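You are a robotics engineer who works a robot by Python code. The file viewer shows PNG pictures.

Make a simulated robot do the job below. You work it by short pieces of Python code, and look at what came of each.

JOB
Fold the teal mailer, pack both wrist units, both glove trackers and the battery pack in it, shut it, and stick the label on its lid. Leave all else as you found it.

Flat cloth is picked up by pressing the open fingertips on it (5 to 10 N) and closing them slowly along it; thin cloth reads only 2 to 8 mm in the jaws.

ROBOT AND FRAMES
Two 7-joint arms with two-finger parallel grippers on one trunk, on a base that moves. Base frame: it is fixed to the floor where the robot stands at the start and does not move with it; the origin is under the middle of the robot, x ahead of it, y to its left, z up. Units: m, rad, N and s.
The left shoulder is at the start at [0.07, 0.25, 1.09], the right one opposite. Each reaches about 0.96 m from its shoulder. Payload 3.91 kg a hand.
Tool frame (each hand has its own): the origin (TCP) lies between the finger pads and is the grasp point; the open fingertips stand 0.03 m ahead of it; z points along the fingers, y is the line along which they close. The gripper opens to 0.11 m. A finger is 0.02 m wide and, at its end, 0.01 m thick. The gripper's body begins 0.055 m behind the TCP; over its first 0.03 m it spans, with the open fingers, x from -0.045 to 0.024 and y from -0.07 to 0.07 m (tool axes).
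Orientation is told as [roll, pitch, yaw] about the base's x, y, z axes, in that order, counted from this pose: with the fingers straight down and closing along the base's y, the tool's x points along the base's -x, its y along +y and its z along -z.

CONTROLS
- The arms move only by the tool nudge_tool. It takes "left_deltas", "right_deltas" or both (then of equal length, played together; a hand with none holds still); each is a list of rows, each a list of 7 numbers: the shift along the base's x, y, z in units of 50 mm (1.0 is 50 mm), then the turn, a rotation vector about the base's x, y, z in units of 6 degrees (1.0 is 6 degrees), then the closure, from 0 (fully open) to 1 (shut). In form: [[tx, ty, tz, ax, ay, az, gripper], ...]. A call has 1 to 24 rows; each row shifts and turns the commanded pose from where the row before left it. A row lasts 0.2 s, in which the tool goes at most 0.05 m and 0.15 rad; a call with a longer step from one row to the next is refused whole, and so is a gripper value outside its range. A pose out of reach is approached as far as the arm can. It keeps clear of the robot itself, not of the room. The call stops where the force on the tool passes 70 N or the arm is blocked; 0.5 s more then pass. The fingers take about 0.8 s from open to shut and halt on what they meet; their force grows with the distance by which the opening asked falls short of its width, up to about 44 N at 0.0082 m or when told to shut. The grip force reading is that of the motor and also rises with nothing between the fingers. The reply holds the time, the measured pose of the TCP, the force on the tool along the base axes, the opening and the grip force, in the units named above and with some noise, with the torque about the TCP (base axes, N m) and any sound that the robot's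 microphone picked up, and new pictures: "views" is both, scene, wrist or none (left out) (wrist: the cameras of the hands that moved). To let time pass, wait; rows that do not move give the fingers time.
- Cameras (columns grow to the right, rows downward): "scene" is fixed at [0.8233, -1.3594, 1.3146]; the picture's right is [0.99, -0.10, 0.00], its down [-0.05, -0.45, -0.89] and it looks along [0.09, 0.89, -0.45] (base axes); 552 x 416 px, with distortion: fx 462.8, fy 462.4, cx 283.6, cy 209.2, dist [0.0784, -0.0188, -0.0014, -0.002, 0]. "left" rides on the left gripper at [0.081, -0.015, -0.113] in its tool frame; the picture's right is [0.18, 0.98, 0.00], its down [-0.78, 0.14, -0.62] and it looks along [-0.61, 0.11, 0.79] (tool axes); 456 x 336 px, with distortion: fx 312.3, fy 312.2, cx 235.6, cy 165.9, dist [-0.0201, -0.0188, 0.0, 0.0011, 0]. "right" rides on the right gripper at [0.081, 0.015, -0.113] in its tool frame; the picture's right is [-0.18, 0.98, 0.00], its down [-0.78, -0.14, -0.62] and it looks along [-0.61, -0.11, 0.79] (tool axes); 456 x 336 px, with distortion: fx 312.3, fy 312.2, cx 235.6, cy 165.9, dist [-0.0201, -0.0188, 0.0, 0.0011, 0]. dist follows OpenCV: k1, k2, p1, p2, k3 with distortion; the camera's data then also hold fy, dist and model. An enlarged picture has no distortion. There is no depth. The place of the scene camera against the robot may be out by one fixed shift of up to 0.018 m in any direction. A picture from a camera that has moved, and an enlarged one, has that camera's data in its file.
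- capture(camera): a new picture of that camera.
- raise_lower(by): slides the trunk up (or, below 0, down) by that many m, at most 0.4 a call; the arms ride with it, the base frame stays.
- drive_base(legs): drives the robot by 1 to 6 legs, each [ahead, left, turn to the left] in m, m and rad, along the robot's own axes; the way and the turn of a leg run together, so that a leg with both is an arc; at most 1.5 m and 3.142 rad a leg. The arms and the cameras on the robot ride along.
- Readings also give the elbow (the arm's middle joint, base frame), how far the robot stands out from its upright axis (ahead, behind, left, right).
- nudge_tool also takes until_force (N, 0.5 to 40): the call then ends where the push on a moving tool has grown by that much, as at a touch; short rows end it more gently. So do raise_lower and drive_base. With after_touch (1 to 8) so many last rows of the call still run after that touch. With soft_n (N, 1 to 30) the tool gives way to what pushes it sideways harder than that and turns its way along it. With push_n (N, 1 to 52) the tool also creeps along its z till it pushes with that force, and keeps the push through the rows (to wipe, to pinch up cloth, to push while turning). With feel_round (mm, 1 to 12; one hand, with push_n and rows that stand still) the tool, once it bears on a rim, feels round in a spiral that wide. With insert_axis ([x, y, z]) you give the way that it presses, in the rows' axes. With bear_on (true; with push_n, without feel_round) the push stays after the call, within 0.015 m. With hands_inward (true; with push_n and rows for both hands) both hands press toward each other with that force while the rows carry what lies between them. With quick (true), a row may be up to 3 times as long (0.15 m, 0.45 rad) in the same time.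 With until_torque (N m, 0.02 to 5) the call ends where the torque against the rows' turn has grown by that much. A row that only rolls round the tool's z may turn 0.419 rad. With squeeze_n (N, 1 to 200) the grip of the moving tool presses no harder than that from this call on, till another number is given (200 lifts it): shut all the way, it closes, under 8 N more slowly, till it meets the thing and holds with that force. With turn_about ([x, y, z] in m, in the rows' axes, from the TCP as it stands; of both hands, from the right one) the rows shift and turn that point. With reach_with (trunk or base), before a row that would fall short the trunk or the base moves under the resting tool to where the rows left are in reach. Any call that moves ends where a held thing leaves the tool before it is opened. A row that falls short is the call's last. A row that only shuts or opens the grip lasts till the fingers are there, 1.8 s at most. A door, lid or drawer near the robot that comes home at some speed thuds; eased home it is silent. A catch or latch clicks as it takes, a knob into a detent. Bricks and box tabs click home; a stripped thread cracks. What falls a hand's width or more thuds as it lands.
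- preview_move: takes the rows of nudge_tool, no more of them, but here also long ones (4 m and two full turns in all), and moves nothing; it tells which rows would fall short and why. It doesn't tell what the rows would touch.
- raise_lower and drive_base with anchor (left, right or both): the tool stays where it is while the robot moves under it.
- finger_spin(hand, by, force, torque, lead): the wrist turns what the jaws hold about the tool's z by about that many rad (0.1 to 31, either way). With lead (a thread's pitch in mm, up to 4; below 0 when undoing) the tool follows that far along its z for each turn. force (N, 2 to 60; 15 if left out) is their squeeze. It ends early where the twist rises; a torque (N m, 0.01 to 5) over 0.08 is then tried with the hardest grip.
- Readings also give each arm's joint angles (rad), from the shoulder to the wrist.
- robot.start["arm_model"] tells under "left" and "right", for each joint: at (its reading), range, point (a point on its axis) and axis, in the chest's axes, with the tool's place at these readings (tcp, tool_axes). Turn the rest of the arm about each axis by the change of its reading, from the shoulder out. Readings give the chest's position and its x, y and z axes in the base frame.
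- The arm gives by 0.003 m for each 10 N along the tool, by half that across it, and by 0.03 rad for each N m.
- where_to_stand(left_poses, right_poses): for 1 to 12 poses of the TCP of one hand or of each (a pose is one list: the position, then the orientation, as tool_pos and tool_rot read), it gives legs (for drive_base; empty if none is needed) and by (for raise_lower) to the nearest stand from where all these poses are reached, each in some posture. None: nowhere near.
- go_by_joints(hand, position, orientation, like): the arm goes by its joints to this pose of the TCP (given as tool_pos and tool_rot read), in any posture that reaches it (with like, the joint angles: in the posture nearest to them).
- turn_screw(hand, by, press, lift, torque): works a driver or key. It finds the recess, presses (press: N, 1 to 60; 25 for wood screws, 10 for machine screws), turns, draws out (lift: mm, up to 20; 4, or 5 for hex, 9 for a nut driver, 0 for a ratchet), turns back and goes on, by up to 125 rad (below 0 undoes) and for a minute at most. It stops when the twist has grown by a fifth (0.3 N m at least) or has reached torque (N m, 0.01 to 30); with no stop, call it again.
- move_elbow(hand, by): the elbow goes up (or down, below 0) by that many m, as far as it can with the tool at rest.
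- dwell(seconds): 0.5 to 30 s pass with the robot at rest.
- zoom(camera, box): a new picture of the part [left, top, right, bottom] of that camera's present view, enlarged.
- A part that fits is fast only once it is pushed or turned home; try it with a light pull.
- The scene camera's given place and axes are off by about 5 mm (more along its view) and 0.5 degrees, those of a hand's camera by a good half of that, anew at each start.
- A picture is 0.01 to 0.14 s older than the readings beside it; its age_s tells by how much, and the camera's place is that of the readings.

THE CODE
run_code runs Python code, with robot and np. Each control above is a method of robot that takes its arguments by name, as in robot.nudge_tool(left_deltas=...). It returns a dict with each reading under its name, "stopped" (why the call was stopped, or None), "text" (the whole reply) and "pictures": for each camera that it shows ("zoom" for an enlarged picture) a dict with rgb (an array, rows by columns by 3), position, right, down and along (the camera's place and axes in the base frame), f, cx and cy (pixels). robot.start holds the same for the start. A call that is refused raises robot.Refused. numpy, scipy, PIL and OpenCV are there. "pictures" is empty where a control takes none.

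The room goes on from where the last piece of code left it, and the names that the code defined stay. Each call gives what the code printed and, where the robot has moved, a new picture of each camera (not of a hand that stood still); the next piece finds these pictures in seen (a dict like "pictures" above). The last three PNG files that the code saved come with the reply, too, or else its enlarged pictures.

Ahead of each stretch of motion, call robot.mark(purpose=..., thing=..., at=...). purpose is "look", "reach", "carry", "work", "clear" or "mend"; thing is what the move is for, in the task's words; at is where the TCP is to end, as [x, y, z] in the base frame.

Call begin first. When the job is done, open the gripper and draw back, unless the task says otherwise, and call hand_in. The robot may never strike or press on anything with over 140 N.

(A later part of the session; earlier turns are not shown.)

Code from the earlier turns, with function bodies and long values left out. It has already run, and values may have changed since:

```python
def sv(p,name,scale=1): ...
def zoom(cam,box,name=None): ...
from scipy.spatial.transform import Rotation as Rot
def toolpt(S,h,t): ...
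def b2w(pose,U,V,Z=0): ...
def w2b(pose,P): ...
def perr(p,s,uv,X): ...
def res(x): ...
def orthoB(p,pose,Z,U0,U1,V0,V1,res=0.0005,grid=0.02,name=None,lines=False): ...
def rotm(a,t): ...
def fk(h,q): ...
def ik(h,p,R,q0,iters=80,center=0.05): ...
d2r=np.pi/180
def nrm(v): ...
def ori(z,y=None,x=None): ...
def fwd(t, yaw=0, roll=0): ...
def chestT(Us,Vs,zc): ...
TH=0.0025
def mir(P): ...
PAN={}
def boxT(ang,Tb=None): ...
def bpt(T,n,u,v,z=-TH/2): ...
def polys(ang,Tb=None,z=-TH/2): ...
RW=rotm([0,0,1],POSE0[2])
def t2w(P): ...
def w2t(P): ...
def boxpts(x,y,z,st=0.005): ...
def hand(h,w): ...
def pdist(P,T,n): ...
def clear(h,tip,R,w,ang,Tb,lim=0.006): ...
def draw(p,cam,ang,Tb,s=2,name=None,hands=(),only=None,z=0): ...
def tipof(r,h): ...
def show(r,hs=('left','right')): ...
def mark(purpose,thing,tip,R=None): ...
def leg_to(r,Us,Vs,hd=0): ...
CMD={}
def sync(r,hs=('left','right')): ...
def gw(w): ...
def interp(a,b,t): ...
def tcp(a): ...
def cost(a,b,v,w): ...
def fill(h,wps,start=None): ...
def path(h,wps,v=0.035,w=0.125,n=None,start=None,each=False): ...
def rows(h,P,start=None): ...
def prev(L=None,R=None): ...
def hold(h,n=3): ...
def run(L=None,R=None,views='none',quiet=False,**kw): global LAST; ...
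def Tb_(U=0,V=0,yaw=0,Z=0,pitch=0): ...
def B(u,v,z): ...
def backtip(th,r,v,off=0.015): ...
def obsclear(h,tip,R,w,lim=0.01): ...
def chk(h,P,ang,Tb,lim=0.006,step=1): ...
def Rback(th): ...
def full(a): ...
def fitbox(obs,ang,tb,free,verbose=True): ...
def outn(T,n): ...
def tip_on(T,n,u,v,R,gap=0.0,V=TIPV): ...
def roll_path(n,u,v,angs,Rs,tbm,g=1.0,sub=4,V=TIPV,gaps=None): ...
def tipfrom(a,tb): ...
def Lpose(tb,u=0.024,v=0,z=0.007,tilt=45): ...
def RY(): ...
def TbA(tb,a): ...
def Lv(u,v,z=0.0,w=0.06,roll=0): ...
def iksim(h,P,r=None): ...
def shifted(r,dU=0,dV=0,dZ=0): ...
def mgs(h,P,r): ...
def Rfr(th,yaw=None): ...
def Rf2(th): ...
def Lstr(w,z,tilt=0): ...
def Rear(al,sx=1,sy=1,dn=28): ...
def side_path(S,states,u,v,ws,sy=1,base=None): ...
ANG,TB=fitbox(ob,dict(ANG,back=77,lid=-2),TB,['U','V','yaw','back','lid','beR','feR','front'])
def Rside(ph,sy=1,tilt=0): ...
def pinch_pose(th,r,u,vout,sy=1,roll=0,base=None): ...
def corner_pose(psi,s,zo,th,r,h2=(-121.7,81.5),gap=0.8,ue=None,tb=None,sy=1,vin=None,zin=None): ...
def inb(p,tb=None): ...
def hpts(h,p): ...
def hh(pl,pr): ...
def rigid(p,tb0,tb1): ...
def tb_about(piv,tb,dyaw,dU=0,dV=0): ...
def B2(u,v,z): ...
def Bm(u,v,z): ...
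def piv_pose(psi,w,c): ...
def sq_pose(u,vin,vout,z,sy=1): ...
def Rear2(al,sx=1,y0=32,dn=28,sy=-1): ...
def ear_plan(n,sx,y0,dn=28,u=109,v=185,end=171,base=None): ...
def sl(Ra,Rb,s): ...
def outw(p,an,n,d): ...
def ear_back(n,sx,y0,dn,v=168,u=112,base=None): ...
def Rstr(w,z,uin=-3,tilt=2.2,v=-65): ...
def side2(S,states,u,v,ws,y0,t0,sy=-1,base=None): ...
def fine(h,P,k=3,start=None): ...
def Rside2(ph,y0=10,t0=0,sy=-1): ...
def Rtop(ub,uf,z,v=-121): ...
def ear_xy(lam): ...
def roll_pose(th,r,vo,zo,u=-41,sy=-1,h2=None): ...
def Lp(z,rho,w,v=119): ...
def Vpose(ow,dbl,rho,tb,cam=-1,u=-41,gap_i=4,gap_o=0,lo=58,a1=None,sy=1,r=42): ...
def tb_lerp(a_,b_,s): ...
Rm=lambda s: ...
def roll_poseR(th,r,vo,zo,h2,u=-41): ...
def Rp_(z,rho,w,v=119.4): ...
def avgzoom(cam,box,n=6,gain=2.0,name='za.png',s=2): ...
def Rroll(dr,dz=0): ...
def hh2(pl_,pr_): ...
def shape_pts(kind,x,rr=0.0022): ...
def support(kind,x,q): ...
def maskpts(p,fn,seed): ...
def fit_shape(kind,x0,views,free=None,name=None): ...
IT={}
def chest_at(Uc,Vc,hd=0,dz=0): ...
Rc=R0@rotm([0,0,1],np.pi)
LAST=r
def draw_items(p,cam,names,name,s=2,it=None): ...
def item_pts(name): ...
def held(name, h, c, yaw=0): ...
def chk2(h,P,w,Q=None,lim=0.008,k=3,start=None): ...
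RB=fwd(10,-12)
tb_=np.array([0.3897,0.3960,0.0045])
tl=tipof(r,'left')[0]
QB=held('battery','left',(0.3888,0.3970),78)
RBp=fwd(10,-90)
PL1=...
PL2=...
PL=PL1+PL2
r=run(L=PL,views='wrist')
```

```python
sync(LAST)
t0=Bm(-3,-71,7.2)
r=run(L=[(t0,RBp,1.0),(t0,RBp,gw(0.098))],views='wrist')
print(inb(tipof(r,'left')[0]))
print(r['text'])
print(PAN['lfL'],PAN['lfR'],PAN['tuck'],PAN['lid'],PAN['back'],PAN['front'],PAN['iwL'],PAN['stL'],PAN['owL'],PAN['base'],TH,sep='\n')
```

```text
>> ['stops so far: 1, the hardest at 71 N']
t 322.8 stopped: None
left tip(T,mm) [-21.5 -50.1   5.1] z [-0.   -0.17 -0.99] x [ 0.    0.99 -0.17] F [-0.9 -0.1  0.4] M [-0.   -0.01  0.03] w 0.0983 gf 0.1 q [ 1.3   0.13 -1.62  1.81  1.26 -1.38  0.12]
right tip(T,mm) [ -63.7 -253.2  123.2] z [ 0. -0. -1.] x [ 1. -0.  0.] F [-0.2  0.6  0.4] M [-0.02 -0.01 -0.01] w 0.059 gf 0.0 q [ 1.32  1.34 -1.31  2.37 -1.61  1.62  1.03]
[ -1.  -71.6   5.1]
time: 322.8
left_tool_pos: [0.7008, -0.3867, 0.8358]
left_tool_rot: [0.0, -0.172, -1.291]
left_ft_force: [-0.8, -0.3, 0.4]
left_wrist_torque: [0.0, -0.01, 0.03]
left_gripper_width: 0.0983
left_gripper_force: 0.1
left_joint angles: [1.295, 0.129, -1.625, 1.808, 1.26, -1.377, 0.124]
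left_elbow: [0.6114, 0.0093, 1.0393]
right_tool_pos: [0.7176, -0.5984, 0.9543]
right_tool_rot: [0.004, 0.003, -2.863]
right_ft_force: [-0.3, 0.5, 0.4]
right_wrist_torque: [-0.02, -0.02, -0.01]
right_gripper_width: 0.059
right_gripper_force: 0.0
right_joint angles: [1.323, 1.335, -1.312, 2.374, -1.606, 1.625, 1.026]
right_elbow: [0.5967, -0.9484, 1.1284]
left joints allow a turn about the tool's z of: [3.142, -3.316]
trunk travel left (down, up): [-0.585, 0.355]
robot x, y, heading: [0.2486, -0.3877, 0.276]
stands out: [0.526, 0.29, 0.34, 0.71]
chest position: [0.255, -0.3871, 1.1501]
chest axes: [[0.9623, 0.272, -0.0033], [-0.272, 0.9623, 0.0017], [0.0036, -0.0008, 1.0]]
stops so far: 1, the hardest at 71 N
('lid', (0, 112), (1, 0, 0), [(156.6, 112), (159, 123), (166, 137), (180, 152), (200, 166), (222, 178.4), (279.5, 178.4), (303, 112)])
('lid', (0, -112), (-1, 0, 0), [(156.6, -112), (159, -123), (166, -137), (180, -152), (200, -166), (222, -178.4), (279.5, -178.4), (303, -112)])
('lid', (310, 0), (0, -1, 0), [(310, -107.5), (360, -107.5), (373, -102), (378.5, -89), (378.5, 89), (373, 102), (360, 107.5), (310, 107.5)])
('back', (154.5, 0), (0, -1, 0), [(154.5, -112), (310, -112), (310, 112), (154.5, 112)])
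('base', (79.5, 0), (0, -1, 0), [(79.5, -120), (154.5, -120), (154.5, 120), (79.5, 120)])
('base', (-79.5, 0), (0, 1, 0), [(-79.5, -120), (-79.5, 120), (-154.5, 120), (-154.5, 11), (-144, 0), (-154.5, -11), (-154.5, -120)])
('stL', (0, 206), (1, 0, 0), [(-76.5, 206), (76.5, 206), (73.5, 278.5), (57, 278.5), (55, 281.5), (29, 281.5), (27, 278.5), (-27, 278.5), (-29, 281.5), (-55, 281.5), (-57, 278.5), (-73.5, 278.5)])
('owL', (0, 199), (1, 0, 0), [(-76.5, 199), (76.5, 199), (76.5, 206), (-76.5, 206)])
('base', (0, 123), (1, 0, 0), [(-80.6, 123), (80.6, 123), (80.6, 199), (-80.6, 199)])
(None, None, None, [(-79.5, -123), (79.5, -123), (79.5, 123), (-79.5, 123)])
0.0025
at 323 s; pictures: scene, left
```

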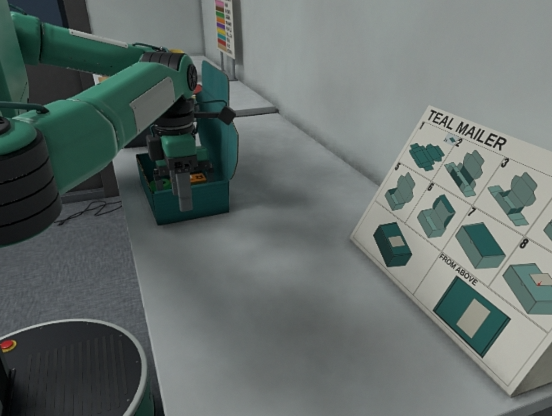

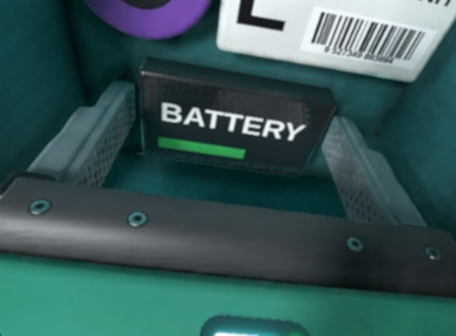

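```python
def A_(**k):
    a=dict(ANG);a.update(k);return a
def tuck_pose(ang,v,s=36,cam=1,g=1.0,back=0,tb=None):
    T=boxT(ang,Tb_(*(tb or TB)));M=T['tuck'][:3,:3]
    R=ori(-M[:,0],x=cam*M[:,1]);return (bpt(T,'tuck',310+s+back,v),R,g)
def flap_pose(h,ang,gam=30,a=100,b=44,up=1,g=1.0,back=0,tb=None):
    T=boxT(ang,Tb_(*(tb or TB)));n='lfL' if h=='left' else 'lfR';sg=1 if h=='left' else -1;M=T[n][:3,:3]
    d=M[:,0];bb=sg*M[:,1];c,s=np.cos(gam*d2r),np.sin(gam*d2r)
    ax=c*d+s*bb;x=up*(s*d-c*bb)
    return (bpt(T,n,154.5+a,sg*(112+b))+ax*back/1e3,ori(-ax,x=x),g)
def flap_seq(h,gam,up,lam=50):
    return [flap_pose(h,A_(lfL=f,lfR=f),gam,up=up) for f in np.linspace(0,98,8)]+[flap_pose(h,A_(lfL=98,lfR=98,lid=l,back=86+4*min(l/20,1)),gam,up=up) for l in np.linspace(5,lam,7)]
r=LAST
def evalseq(h,P,ch,q0s):
    best=[]
    C=np.array(ch['chest axes']).T;c=np.array(ch['chest position'])
    for q0 in q0s:
        q,e,m=ik(h,C.T@(t2w(tcp(P[0]))-c),C.T@RW@P[0][1],q0,80)
        if e>0.003: continue
        s=dict(ch);s[h+'_joint angles']=q
        o=iksim(h,P,s);mg=min(m if e<0.003 else -e for q,e,m in o)
        best.append((mg,min(abs(q[5]) for q,e,m in o),o[0][0],o[-1][0]))
    return best
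qL=np.array(LAST['left_joint angles']);qR=np.array(LAST['right_joint angles'])
def seeds(q): 
    return [np.r_[q[:6],x] for x in(-2,0,2)]
import time;t0=time.time()
for Uc in(-0.62,-0.70,-0.78):
    ch=chest_at(Uc,0.02)
    for h,q in(('left',qL),('right',qR)):
        for up in(1,-1):
            b=evalseq(h,flap_seq(h,30,up),ch,seeds(q))
            b.sort(key=lambda x:-x[0])
            print(Uc,h,up,[(x[0],x[1]) for x in b],b[0][2] if b else None,b[0][3] if b else None)
print(time.time()-t0)
```

```text
-0.62 left 1 [(np.float64(-0.157), np.float64(0.6))] [ 1.46  0.63 -1.35  1.29  1.9  -1.44  2.23] [-0.2  -0.4  -0.19  2.19 -0.43 -0.6   3.  ]
-0.62 left -1 [(np.float64(0.27), np.float64(1.23)), (np.float64(0.27), np.float64(1.23)), (np.float64(0.27), np.float64(1.23))] [ 1.42  0.62 -1.27  1.29  1.85 -1.48 -0.9 ] [ 1.22  0.57 -1.86  2.18 -0.3  -1.74  1.91]
-0.62 right 1 [(np.float64(-0.009), np.float64(1.09)), (np.float64(-0.009), np.float64(1.09)), (np.float64(-0.009), np.float64(1.1))] [ 1.54  0.63 -1.49  1.28 -1.15  1.37 -0.94] [ 1.88  0.07 -2.57  2.18 -2.86  1.75  2.78]
-0.62 right -1 [(np.float64(-0.316), np.float64(0.1)), (np.float64(-0.316), np.float64(0.1))] [ 1.61  0.63 -1.6   1.28 -1.07  1.32  2.18] [ 1.61  0.38 -2.28  2.18 -0.03 -1.8   2.34]
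-0.7 left 1 [(np.float64(-0.099), np.float64(0.62))] [ 1.47  0.41 -1.27  0.83  1.83 -1.55  2.02] [ 0.03 -0.4  -0.06  1.99 -0.42 -0.62  3.  ]
-0.7 left -1 [(np.float64(0.44), np.float64(1.25)), (np.float64(0.44), np.float64(1.25)), (np.float64(0.44), np.float64(1.25))] [ 1.46  0.4  -1.24  0.83  1.81 -1.57 -1.12] [ 1.2   0.57 -1.74  1.99 -0.26 -1.52  1.87]
-0.7 right 1 [(np.float64(-0.016), np.float64(1.07)), (np.float64(-0.016), np.float64(1.07)), (np.float64(-0.016), np.float64(1.07))] [ 1.56  0.42 -1.5   0.83 -1.11  1.47 -1.16] [ 1.89  0.1  -2.57  1.99 -2.86  1.53  2.72]
-0.7 right -1 [(np.float64(-0.383), np.float64(0.13)), (np.float64(-0.383), np.float64(0.13))] [ 1.58  0.42 -1.56  0.83 -1.06  1.45  1.97] [ 1.62  0.41 -2.23  1.99 -0.02 -1.58  2.29]
-0.78 left 1 [] None None
-0.78 left -1 [] None None
-0.78 right 1 [] None None
-0.78 right -1 [] None None
14.01365065574646
at 323 s; pictures: none, as the robot has not moved
```

```python
def tuck_seq(v=20): return [tuck_pose(A_(tuck=t,lid=min(t/2.4,10)),v) for t in np.linspace(0,90,8)]
t0=time.time()
for Uc in(-0.62,-0.68):
  for Vc in(0.02,-0.04):
    for dz in(-0.08,-0.16):
        ch=chest_at(Uc,Vc,0,dz);o=[]
        for h,q,P in(('left',qL,tuck_seq()),('left',qL,flap_seq('left',30,-1)),('right',qR,flap_seq('right',30,1))):
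            b=evalseq(h,P,ch,[np.r_[q[:6],-0.5]])
            o.append((float(b[0][0]),float(b[0][1])) if b else None)
        print(Uc,Vc,dz,o,b[0][2] if b else None,b[0][3] if b else None)
print(time.time()-t0)
```

```text
-0.62 0.02 -0.08 [(0.19, 1.34), (0.21, 1.3), (-0.005, 1.16)] [ 1.69  0.62 -1.53  1.25 -1.05  1.45 -0.91] [ 1.97  0.26 -2.4   2.29 -2.86  1.73  2.54]
-0.62 0.02 -0.16 [(0.06, 1.37), (0.17, 1.38), (0.03, 1.22)] [ 1.83  0.58 -1.57  1.17 -0.95  1.54 -0.9 ] [ 1.95  0.46 -2.11  2.34 -2.84  1.73  2.22]
-0.62 -0.04 -0.08 [(0.2, 1.33), (0.15, 1.31), (0.01, 1.14)] [ 1.68  0.52 -1.51  1.24 -1.08  1.41 -0.83] [ 1.83  0.2  -2.21  2.2  -2.85  1.81  2.39]
-0.62 -0.04 -0.16 [(0.08, 1.34), (0.1, 1.39), (0.18, 1.2)] [ 1.82  0.49 -1.55  1.16 -0.98  1.5  -0.83] [ 2.02  0.24 -2.13  2.25 -2.69  1.75  2.35]
-0.68 0.02 -0.08 [(-0.003, 1.44), (0.37, 1.31), (-0.01, 1.14)] [ 1.69  0.46 -1.54  0.92 -1.03  1.52 -1.07] [ 1.98  0.27 -2.42  2.14 -2.86  1.57  2.51]
-0.68 0.02 -0.16 [None, (0.3, 1.39), (0.0, 1.21)] [ 1.82  0.41 -1.59  0.82 -0.95  1.62 -1.07] [ 1.93  0.49 -2.1   2.19 -2.86  1.58  2.15]
-0.68 -0.04 -0.08 [(0.11, 1.32), (0.32, 1.31), (0.0, 1.13)] [ 1.68  0.37 -1.52  0.91 -1.06  1.49 -1.  ] [ 1.85  0.22 -2.24  2.05 -2.86  1.64  2.37]
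-0.68 -0.04 -0.16 [None, (0.25, 1.39), (0.11, 1.19)] [ 1.81  0.33 -1.56  0.81 -0.97  1.58 -1.  ] [ 1.97  0.29 -2.11  2.1  -2.75  1.61  2.24]
13.558354377746582
at 323 s; pictures: none, as the robot has not moved
```

```python
def flap_pose(h,ang,gam=0,a=108,b=50,up=1,g=1.0,back=0,tb=None):
    T=boxT(ang,Tb_(*(tb or TB)));n='lfL' if h=='left' else 'lfR';sg=1 if h=='left' else -1;M=T[n][:3,:3]
    d=M[:,0];bb=sg*M[:,1];c,s=np.cos(gam*d2r),np.sin(gam*d2r)
    ax=c*d+s*bb;x=up*(s*d-c*bb)
    return (bpt(T,n,154.5+a,sg*(112+b))+ax*back/1e3,ori(-ax,x=x),g)
def Lseq(lam=45,psi=65,v=30):
    P=flap_seq('left',0,-1,lam)
    a=A_(lfL=89,lfR=89,lid=lam,back=90)
    P+=path('left',[tuck_pose(a,v,back=45),tuck_pose(a,v)],start=P[-1],n=5)
    P+=[tuck_pose(dict(a,tuck=t),v) for t in np.linspace(10,psi,6)]
    return P
t0=time.time()
for Uc in(-0.60,-0.66,-0.70):
  for Vc in(0.02,):
    for dz in(0,-0.08):
        ch=chest_at(Uc,Vc,0,dz);o=[];qq=[]
        for h,q,P in(('left',qL,Lseq()),('right',qR,flap_seq('right',0,1,45))):
            b=evalseq(h,P,ch,[np.r_[q[:6],-0.5]])
            o.append((float(b[0][0]),float(b[0][1])) if b else None);qq.append(b[0][3] if b else None)
        print(Uc,Vc,dz,o,*qq)
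print(time.time()-t0)
```

```text
-0.6 0.02 0 [(-0.113, 1.34), (0.25, 1.26)] [ 1.93 -0.4  -2.57  2.13  0.55 -2.01  1.49] [ 1.72  0.58 -1.98  2.26 -2.48  1.41  2.02]
-0.6 0.02 -0.08 [(-0.052, 1.35), (0.23, 1.26)] [ 2.19 -0.4  -2.57  2.25  0.62 -2.01  1.5 ] [ 1.95  0.58 -1.97  2.28 -2.24  1.36  1.98]
-0.66 0.02 0 [(-0.004, 1.3), (0.41, 1.21)] [ 1.44  0.26 -2.19  2.   -0.6  -2.01  0.43] [ 1.71  0.58 -1.96  2.09 -2.45  1.3   1.9 ]
-0.66 0.02 -0.08 [(-0.016, 1.32), (0.33, 1.22)] [ 1.67  0.23 -2.2   2.12 -0.38 -2.01  0.47] [ 1.91  0.58 -1.96  2.12 -2.24  1.28  1.85]
-0.7 0.02 0 [(0.08, 1.28), (0.37, 1.18)] [ 1.47  0.26 -2.19  1.91 -0.55 -1.92  0.49] [ 1.69  0.56 -1.93  1.98 -2.42  1.23  1.82]
-0.7 0.02 -0.08 [(0.07, 1.3), (0.27, 1.2)] [ 1.68  0.25 -2.2   2.03 -0.36 -1.94  0.51] [ 1.88  0.57 -1.94  2.   -2.23  1.22  1.77]
10.490835428237915
at 323 s; pictures: none, as the robot has not moved
```

```python
def tuck_pose(ang,v,s=38,beta=30,g=1.0,back=0,tb=None):
    T=boxT(ang,Tb_(*(tb or TB)));M=T['tuck'][:3,:3];c,sn=np.cos(beta*d2r),np.sin(beta*d2r)
    ax=c*M[:,0]+sn*M[:,1]
    return (bpt(T,'tuck',310+s,v)+ax*back/1e3,ori(-ax,x=M[:,1]),g)
FP=dict(gam=5,a=106,b=52)
def flap_seq(h,lam=48):
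    up=-1 if h=='left' else 1
    return [flap_pose(h,A_(lfL=f,lfR=f),up=up,**FP) for f in np.linspace(0,98,8)]+[flap_pose(h,A_(lfL=98,lfR=98,lid=l,back=86+4*min(l/20,1)),up=up,**FP) for l in np.linspace(5,lam,7)]
def Lseq(lam=45,psi=65,v=30,beta=30):
    P=flap_seq('left',lam)
    a=A_(lfL=89,lfR=89,lid=lam,back=90)
    P+=path('left',[tuck_pose(a,v,beta=beta,back=45),tuck_pose(a,v,beta=beta)],start=P[-1],n=5)
    P+=[tuck_pose(dict(a,tuck=t),v,beta=beta) for t in np.linspace(10,psi,6)]
    return P
for Uc in(-0.63,-0.67):
    ch=chest_at(Uc,0.02,0,0)
    for beta in(20,35):
        b=evalseq('left',Lseq(beta=beta),ch,[np.r_[qL[:6],-0.5]]);print(Uc,beta,b[0])
    b=evalseq('right',flap_seq('right',50),ch,[np.r_[qR[:6],-0.5]]);print(Uc,'R',b[0])
sync(LAST)
hl=flap_pose('left',ANG,up=-1,g=gw(0.04),back=55,**FP);hr=flap_pose('right',ANG,up=1,g=gw(0.04),back=55,**FP)
print(inb(hl[0]),inb(hr[0]))
PL1=path('left',[(Bm(-2,-68,50),RBp,None),(Bm(-3,-60,100),RBp,None)],v=0.04)
PL2=path('left',[(Bm(-3,-30,135),RBp,gw(0.085)),(Bm(5,115,215),sl(RBp,hl[1],0.6),gw(0.04)),(Bm(45,172,243),hl[1],None),hl],v=0.04,start=PL1[-1])
PL=PL1+PL2
PR=path('right',[(Bm(-25,-262,190),sl(Rc,hr[1],0.3),gw(0.05)),(Bm(35,-205,240),sl(Rc,hr[1],0.75),gw(0.04)),hr],n=len(PL))
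print(len(PL),max(Rot.from_matrix(a[1]@b[1].T).magnitude() for a,b in zip(PR,PR[1:])))
chk2('left',PL,None,None,0.02);chk2('right',PR,None,None,0.02)
print(min(hh(a,b) for a,b in zip(PL,PR)))
```

```text
-0.63 20 (np.float64(0.15), np.float64(1.0), array([ 1.66,  0.48, -1.61,  1.2 ,  1.77, -1.6 , -0.84]), array([ 1.28,  0.55, -2.06,  2.15, -0.95, -1.53,  0.28]))
-0.63 35 (np.float64(0.14), np.float64(0.63), array([ 1.66,  0.48, -1.61,  1.2 ,  1.77, -1.6 , -0.84]), array([ 1.13,  0.76, -1.83,  2.15, -1.12, -1.03,  0.31]))
-0.63 R (np.float64(0.12), np.float64(1.25), array([ 1.73,  0.46, -1.73,  1.2 , -1.29,  1.54, -0.85]), array([ 1.63,  0.55, -2.02,  2.22, -2.74,  1.46,  2.07]))
-0.67 20 (np.float64(0.25), np.float64(0.94), array([ 1.64,  0.38, -1.59,  0.98,  1.74, -1.63, -0.95]), array([ 1.26,  0.57, -1.98,  2.06, -0.94, -1.42,  0.31]))
-0.67 35 (np.float64(0.25), np.float64(0.55), array([ 1.64,  0.38, -1.59,  0.98,  1.74, -1.63, -0.95]), array([ 1.09,  0.75, -1.72,  2.06, -1.12, -0.92,  0.35]))
-0.67 R (np.float64(0.14), np.float64(1.22), array([ 1.7 ,  0.37, -1.72,  0.98, -1.29,  1.57, -0.97]), array([ 1.63,  0.56, -1.99,  2.11, -2.72,  1.38,  2.01]))
[ 97.1 168.8 233.9] [  97.1 -168.8  233.9]
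12 0.1312091899080179
left {'tip+/base': (np.float64(14.0), 0.0), 'fin+/back': (np.float64(18.0), 0.0), 'tip-/base': (np.float64(14.0), 0.0), 'tip-/front': (np.float64(18.6), 0.0), 'fin-/front': (np.float64(14.4), 0.0)}
 margins [0.54 0.55 0.56 0.54 0.53 0.49 0.45 0.43 0.44 0.4  0.38 0.38] q [ 1.75  0.63 -1.52  1.83  1.85 -1.62 -0.34] min|q6| 1.4
right {}
 margins [0.17 0.18 0.21 0.24 0.27 0.28 0.28 0.27 0.27 0.29 0.3  0.32] q [ 1.73  0.87 -1.5   1.87 -1.3   1.69 -0.54] min|q6| 1.65
0.1286322337992984
at 323 s; pictures: none, as the robot has not moved
```

```python
mark('reach','side flaps of the mailer lid',hl[0],hl[1])
r=run(L=PL,R=PR,views='wrist')
pl=r['pictures']['left'];pr=r['pictures']['right']
draw(pl,'left',ANG,Tb_(*TB),2,'b.png',only=['lid','tuck','lfL','back','base','front','stL'])
_=draw(pr,'right',ANG,Tb_(*TB),2,'c.png',only=['lid','tuck','lfR','back','base','front','stR'])
ps=robot.capture(camera='scene')['pictures']['scene']
pz=zoom('scene',[120,40,280,240])
_=draw(pz,'scene',ANG,Tb_(*TB),2,'a.png',only=['lid','tuck','lfR','lfL','back','owR','front','stL'])
```

```text
>> ['stops so far: 1, the hardest at 71 N']
t 326.3 stopped: None
left tip(T,mm) [ 75.7 189.6 236. ] z [-0.08 -0.09 -0.99] x [-0.01  1.   -0.09] F [-1.9  0.4  0.9] M [-0.02 -0.    0.01] w 0.0397 gf 0.1 q [ 1.56  0.61 -1.28  1.85  1.75 -1.78 -0.29]
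right tip(T,mm) [  76.8 -147.5  233.9] z [-0.08  0.09 -0.99] x [0.01 1.   0.09] F [-0.4  0.4 -0.2] M [-0.   -0.01  0.02] w 0.0404 gf 0.0 q [ 1.54  0.86 -1.25  1.89 -1.38  1.82 -0.5 ]
at 326 s; pictures: scene, right, left, b.png, c.png, a.png
```

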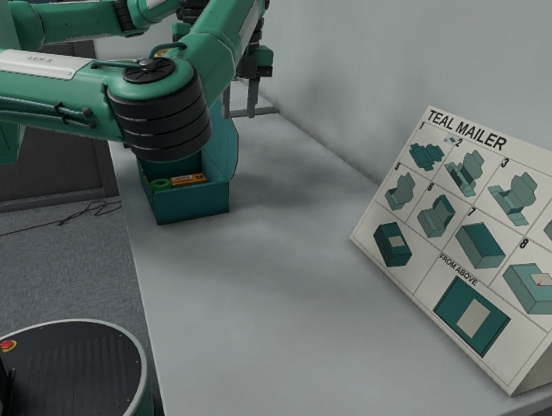

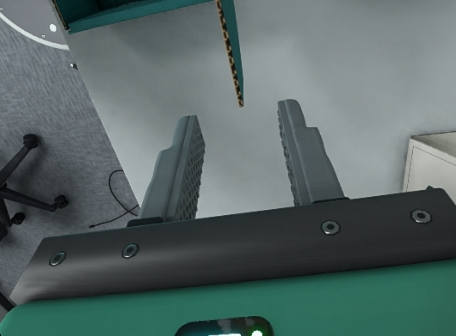

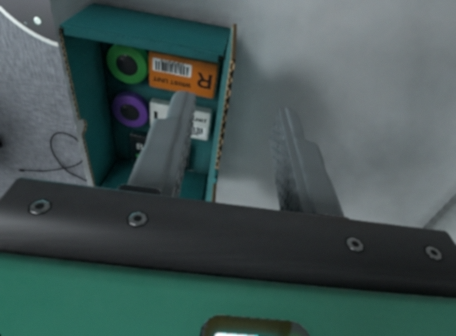

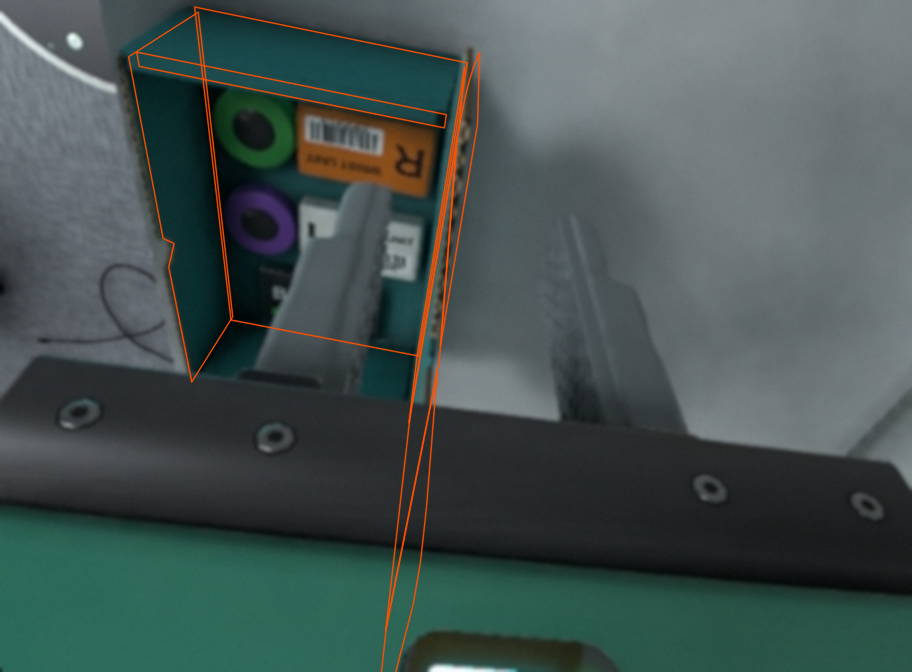

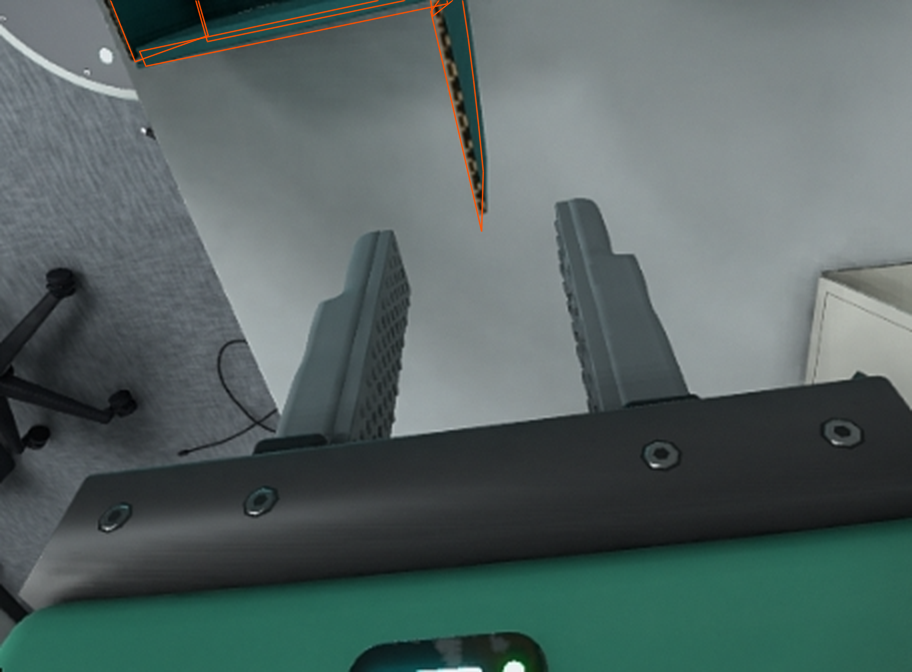

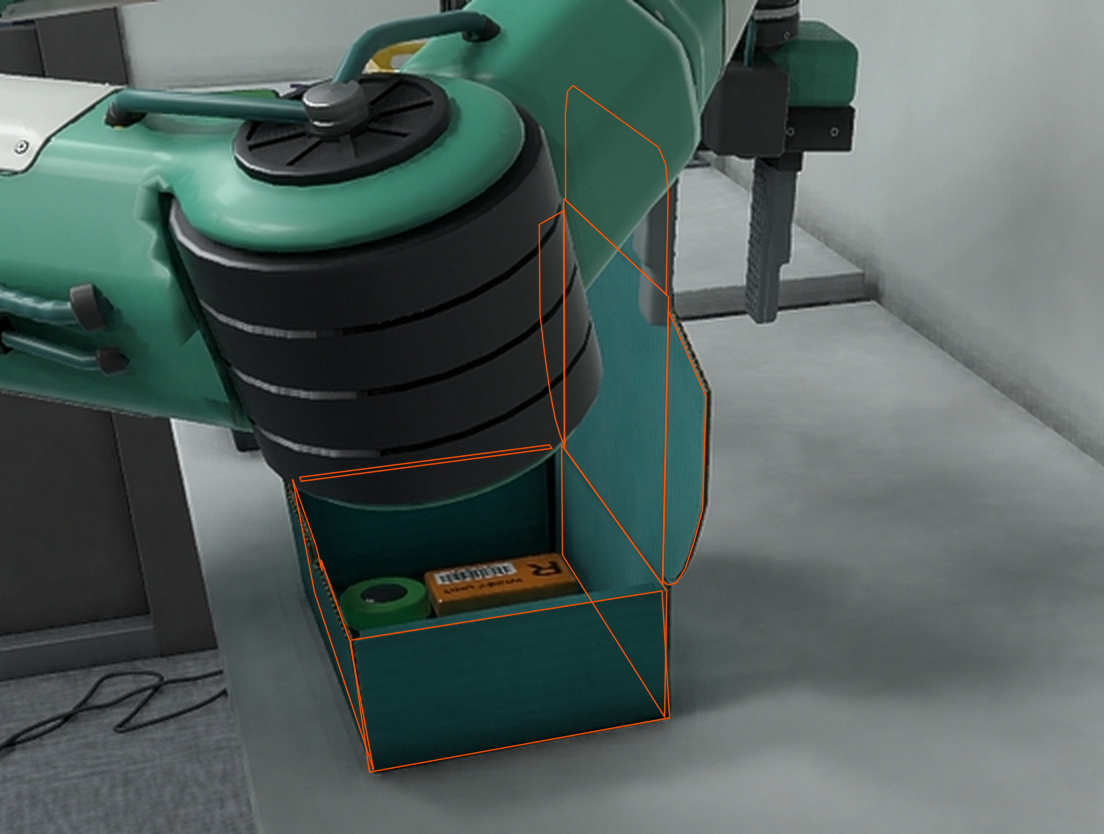

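```python
leg=leg_to(LAST,-0.676,0.015);print(leg)
mark('reach','side flaps of the mailer lid (base backs off for room)',hl[0],hl[1])
r=robot.drive_base(legs=[leg],anchor='both');LAST=r
print([l for l in r['text'].split('\n') if not l.startswith(('left_','right_'))]);show(r)
print(w2t(r['chest position']))
sync(r)
pl=robot.capture(camera='left')['pictures']['left'];pr=robot.capture(camera='right')['pictures']['right']
draw(pl,'left',ANG,Tb_(*TB),2,'b.png',only=['lid','tuck','lfL','back','base','front','stL'])
_=draw(pr,'right',ANG,Tb_(*TB),2,'c.png',only=['lid','tuck','lfR','back','base','front','stR'])
pz=zoom('scene',[120,40,280,240])
_=draw(pz,'scene',ANG,Tb_(*TB),2,'a.png',only=['lid','tuck','lfR','lfL','back','owR','front','stL'])
```

```text
[-0.21948733325514866, -0.06434745772380472, 0.0038320258204058155]
['time: 331.6', 'trunk travel left (down, up): [-0.588, 0.352]', 'robot x, y, heading: [0.0612, -0.5092, 0.281]', 'stands out: [0.826, 0.29, 0.459, 0.449]', 'chest position: [0.0663, -0.508, 1.154]', 'chest axes: [[0.9607, 0.2776, -0.0054], [-0.2776, 0.9607, -0.0002], [0.0051, 0.0017, 1.0]]', 'stops so far: 1, the hardest at 71 N']
t 331.6 stopped: None
left tip(T,mm) [ 78.4 189.2 235.9] z [-0.08 -0.09 -0.99] x [-0.01  1.   -0.09] F [ 0.   0.8 -0.1] M [0.01 0.02 0.02] w 0.0397 gf 0.0 q [ 1.61  0.37 -1.32  0.97  1.57 -1.82 -0.95]
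right tip(T,mm) [  79.8 -147.   234.3] z [-0.08  0.09 -0.99] x [0.   1.   0.09] F [ 0.2 -0.2  0. ] M [-0.01 -0.01  0.01] w 0.0404 gf 0.0 q [ 1.62  0.35 -1.34  0.95 -1.56  1.81 -0.95]
[-0.6648  0.0137  0.3529]
at 332 s; pictures: scene, right, b.png, c.png, a.png
```

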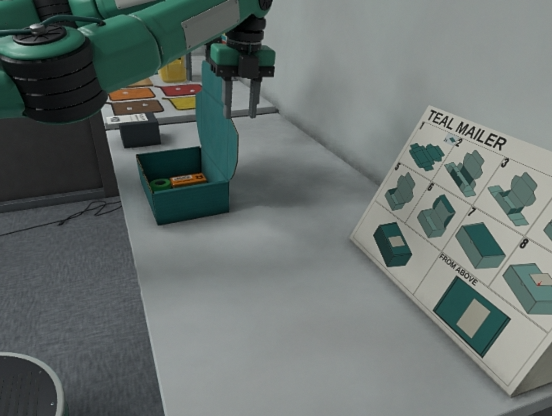

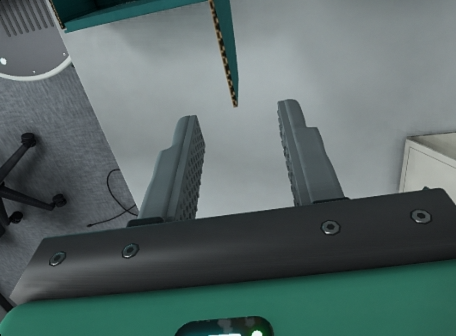

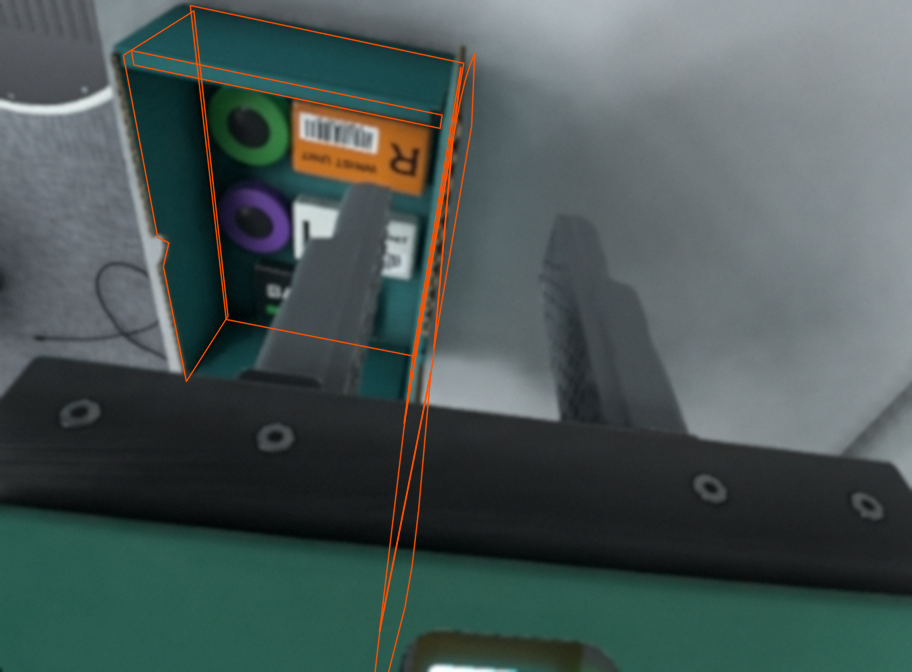

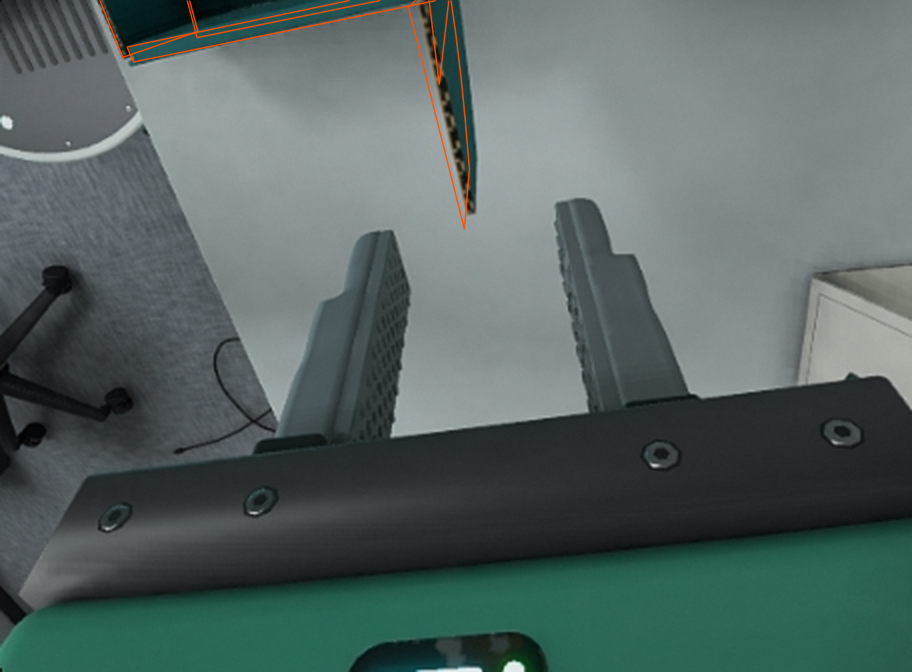

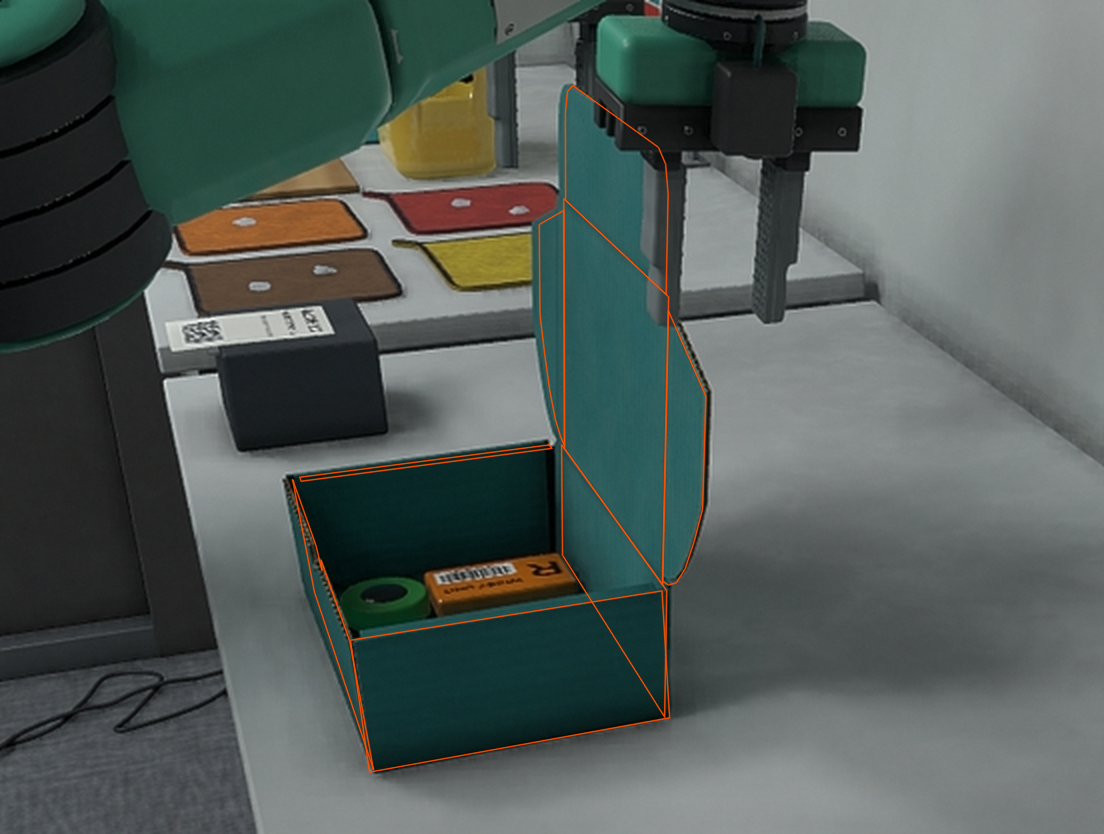

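```python
zl=avgzoom('left',[40,0,280,180],n=4,gain=1.5,name=None)
zr=avgzoom('right',[40,0,280,180],n=4,gain=1.2,name=None)
sv(zl,'b.png',2);sv(zr,'c.png',2)
zs=avgzoom('scene',[125,50,265,235],n=4,gain=1.5,name='a.png')
print(zl['rgb'].shape,zs['rgb'].shape)
```

```text
(334, 456, 3) (417, 552, 3)
at 332 s; pictures: b.png, c.png, a.png
```

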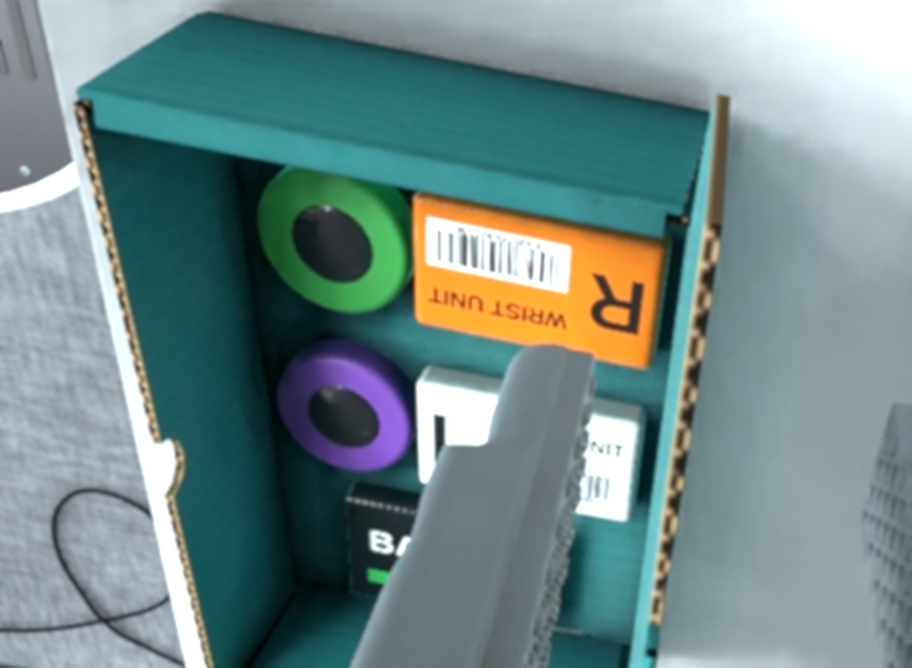

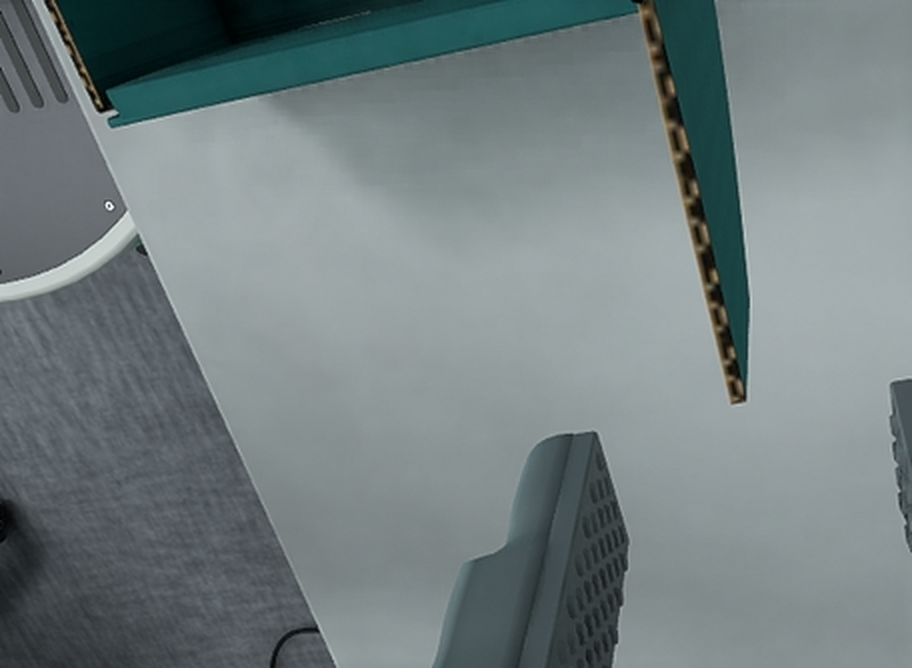

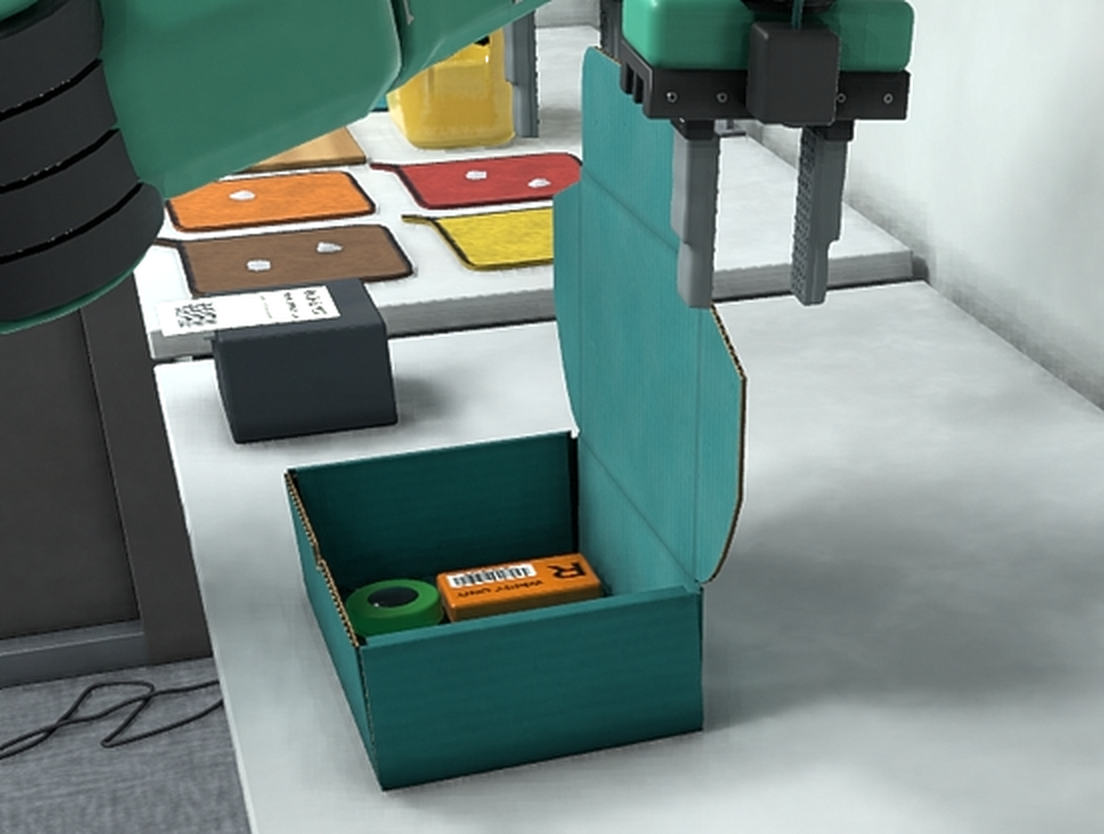

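```python
m=-TH/2
obs=[('left',zl,2,(723,96),'lfL',222,178.4,m),('left',zl,2,(713,226),'lfL',279.5,178.4,m),('left',zl,2,(655,622),'lfL',303,112,m),
('left',zl,2,(81,102),'front',-154.5,120,m),('left',zl,2,(158,441),'front',-154.5,11,m),('left',zl,2,(171,497),'front',-154.5,-11,m),('left',zl,2,(203,13),'owL',-80.6,123,-TH),('left',zl,2,(667,237),'stL',76.5,207,-TH),
('right',zr,2,(738,403),'lfR',279.5,-178.4,m),('right',zr,2,(102,110),'front',-154.5,-120,m),('right',zr,2,(110,128),'owR',-80.6,-199,-TH),
('scene',zs,2,(384,790),'owR',-80.6,-122,-TH),('scene',zs,2,(702,730),'owR',80.6,-122,-TH),('scene',zs,2,(744,377),'lfR',279.5,-178.4,m),('scene',zs,2,(554,198),'lfL',279.5,178.4,0),('scene',zs,2,(288,473),'front',-154.5,120,m),('scene',zs,2,(360,645),'front',-154.5,-120,m),('scene',zs,2,(592,47),'tuck',378.5,89,m)]
a1,t1=fitbox(obs,ANG,TB,['U','V','yaw','back','lid','front'])
for cam in('left','right','scene'):
    print(cam);fitbox([o for o in obs if o[0]==cam],a1,t1,['U','V'] if cam!='left' else ['U','V','yaw','lid'])
draw(zl,'left',a1,Tb_(*t1),2,'b.png',only=['lid','tuck','lfL','back','base','front','stL'],z=m)
_=draw(zr,'right',a1,Tb_(*t1),2,'c.png',only=['lfR','base','front','stR'],z=m)
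```

```text
{'U': -0.0217, 'V': 0.0228, 'yaw': 1.4, 'back': 86.8, 'lid': -1.4, 'front': 88.8} res mm [ 0.1 -1.9  0.3 -1.7  0.5  0.9  0.3  0.5  0.9  0.6  0.7 -0.5  0.9 -1.8  0.2  0.8  0.5  0.8 -0.4 -0.1 -0.6 -0.2 -1.2  1.7  1.1  0.8  0.7  1.5 -2.5
 -0.4 -0.6  0.9 -0.7  1.2 -0.2 -0. ]
left
{'U': -0.0226, 'V': 0.0222, 'yaw': 1.2, 'lid': -1.5} res mm [-0.2 -1.   0.  -0.9  0.1  1.5 -0.1  0.7  0.1  0.7 -0.2 -0.4  0.6 -1.6 -0.4  1.5]
right
{'U': -0.0215, 'V': 0.0228} res mm [ 0.7  0.8 -0.3 -0.1 -0.4 -0.3]
scene
{'U': -0.0208, 'V': 0.0253} res mm [-0.6  0.4  1.3 -0.5  0.9  0.6 -2.1 -1.   0.1 -0.  -0.1  0.   0.1 -0.5]
at 332 s; pictures: b.png, c.png
```

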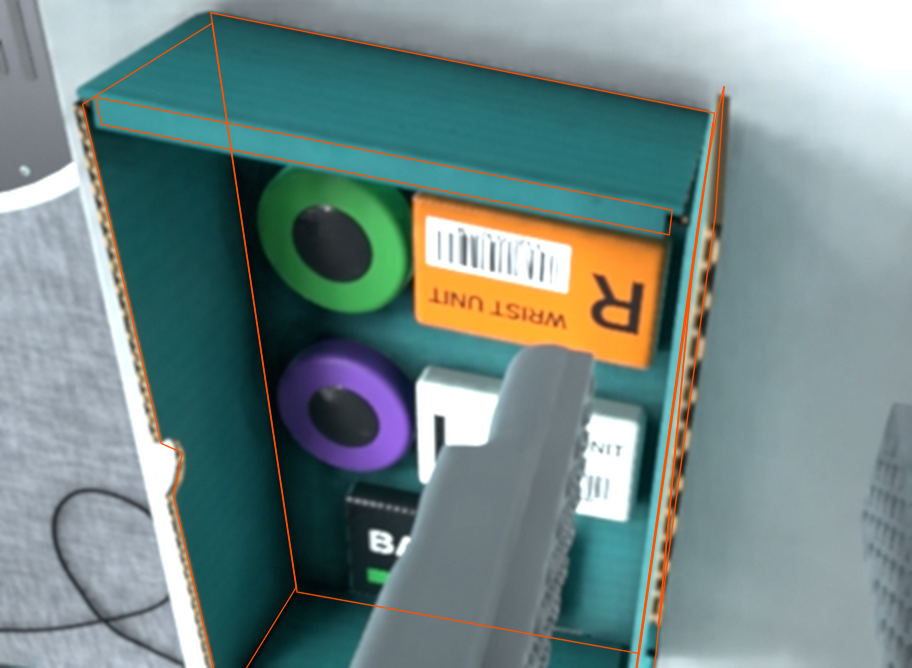

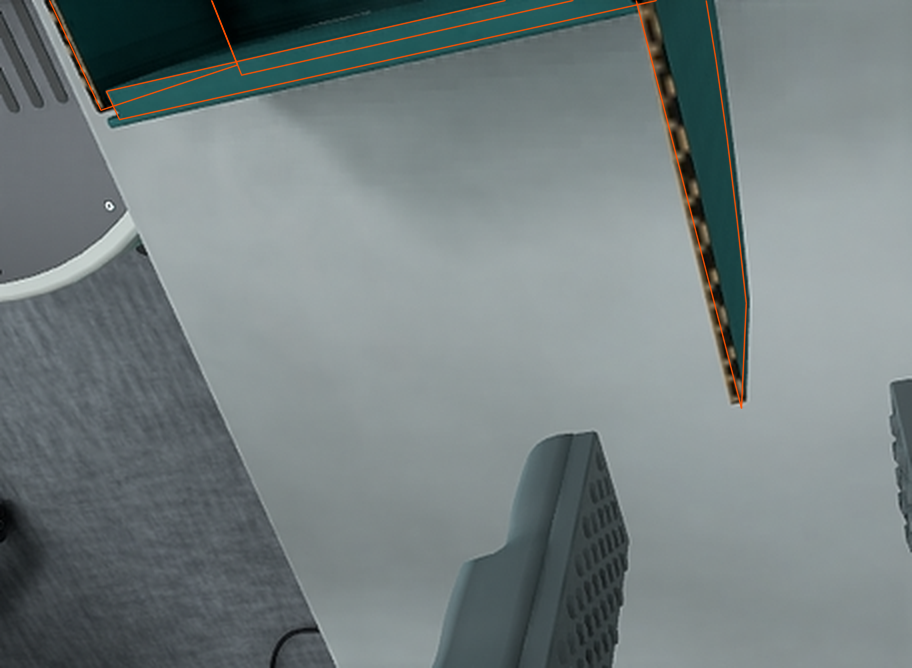

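```python
ANG.update({k:a1[k] for k in('back','lid','front')});TB=list(t1)
sync(LAST)
UP={'left':-1,'right':1}
def fp(h,ang,g=1.0,back=0): return flap_pose(h,ang,up=UP[h],g=g,back=back,**FP)
b0,l0=ANG['back'],ANG['lid']
foldA=[A_(lfL=f,lfR=f) for f in np.linspace(0,98,15)[1:]]
def swingA(l): return A_(lfL=98,lfR=98,lid=l,back=b0+(90.5-b0)*np.clip((l-l0)/25,0,1))
swA=[swingA(l) for l in np.linspace(l0,50,9)[1:]]
for h in('left','right'):
    P=[fp(h,ANG,gw(0.04),25),fp(h,ANG,gw(0.04))]+[fp(h,a) for a in foldA[1::2]+swA]
    print(h,mgs(h,P,LAST))
    for a in foldA[::3]+swA[::2]+swA[-1:]:
        p=fp(h,a);print('  ',round(a['lfL']),round(a['lid']),[x for x in clear(h,p[0],p[1],0.0025,a,Tb_(*TB),0.016) if '/lf' not in x])
PLp=[fp('left',ANG,gw(0.04))]+[fp('left',a) for a in foldA[1::2]+swA];PRp=[fp('right',ANG,gw(0.04))]+[fp('right',a) for a in foldA[1::2]+swA]
prev(L=PLp,R=PRp);print(min(hh(a,b) for a,b in zip(PLp,PRp)))
```

```text
left (array([0.25, 0.29, 0.32, 0.34, 0.36, 0.38, 0.38, 0.39, 0.39, 0.48, 0.55, 0.61, 0.6 , 0.51, 0.45, 0.4 , 0.38]), array([ 1.44,  0.62, -1.81,  2.14,  0.34, -1.48,  1.88]), np.float64(1.38))
   7 -1 []
   28 -1 []
   49 -1 []
   70 -1 ['body/tuck:15']
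   91 -1 ['body/tuck:14']
   98 5 ['body/tuck:11']
   98 18 ['body/tuck:11']
   98 31 ['body/tuck:11']
   98 44 ['body/tuck:11']
   98 50 ['body/tuck:11']
right (array([0.26, 0.31, 0.34, 0.37, 0.4 , 0.42, 0.43, 0.44, 0.44, 0.54, 0.63, 0.69, 0.62, 0.54, 0.47, 0.29, 0.09]), array([ 1.56,  0.57, -1.93,  2.12, -2.77,  1.4 ,  1.96]), np.float64(1.29))
   7 -1 []
   28 -1 []
   49 -1 []
   70 -1 []
   91 -1 []
   98 5 []
   98 18 []
   98 31 []
   98 44 []
   98 50 []
every row is in reach
0.09139437733771642
at 332 s; pictures: scene
```

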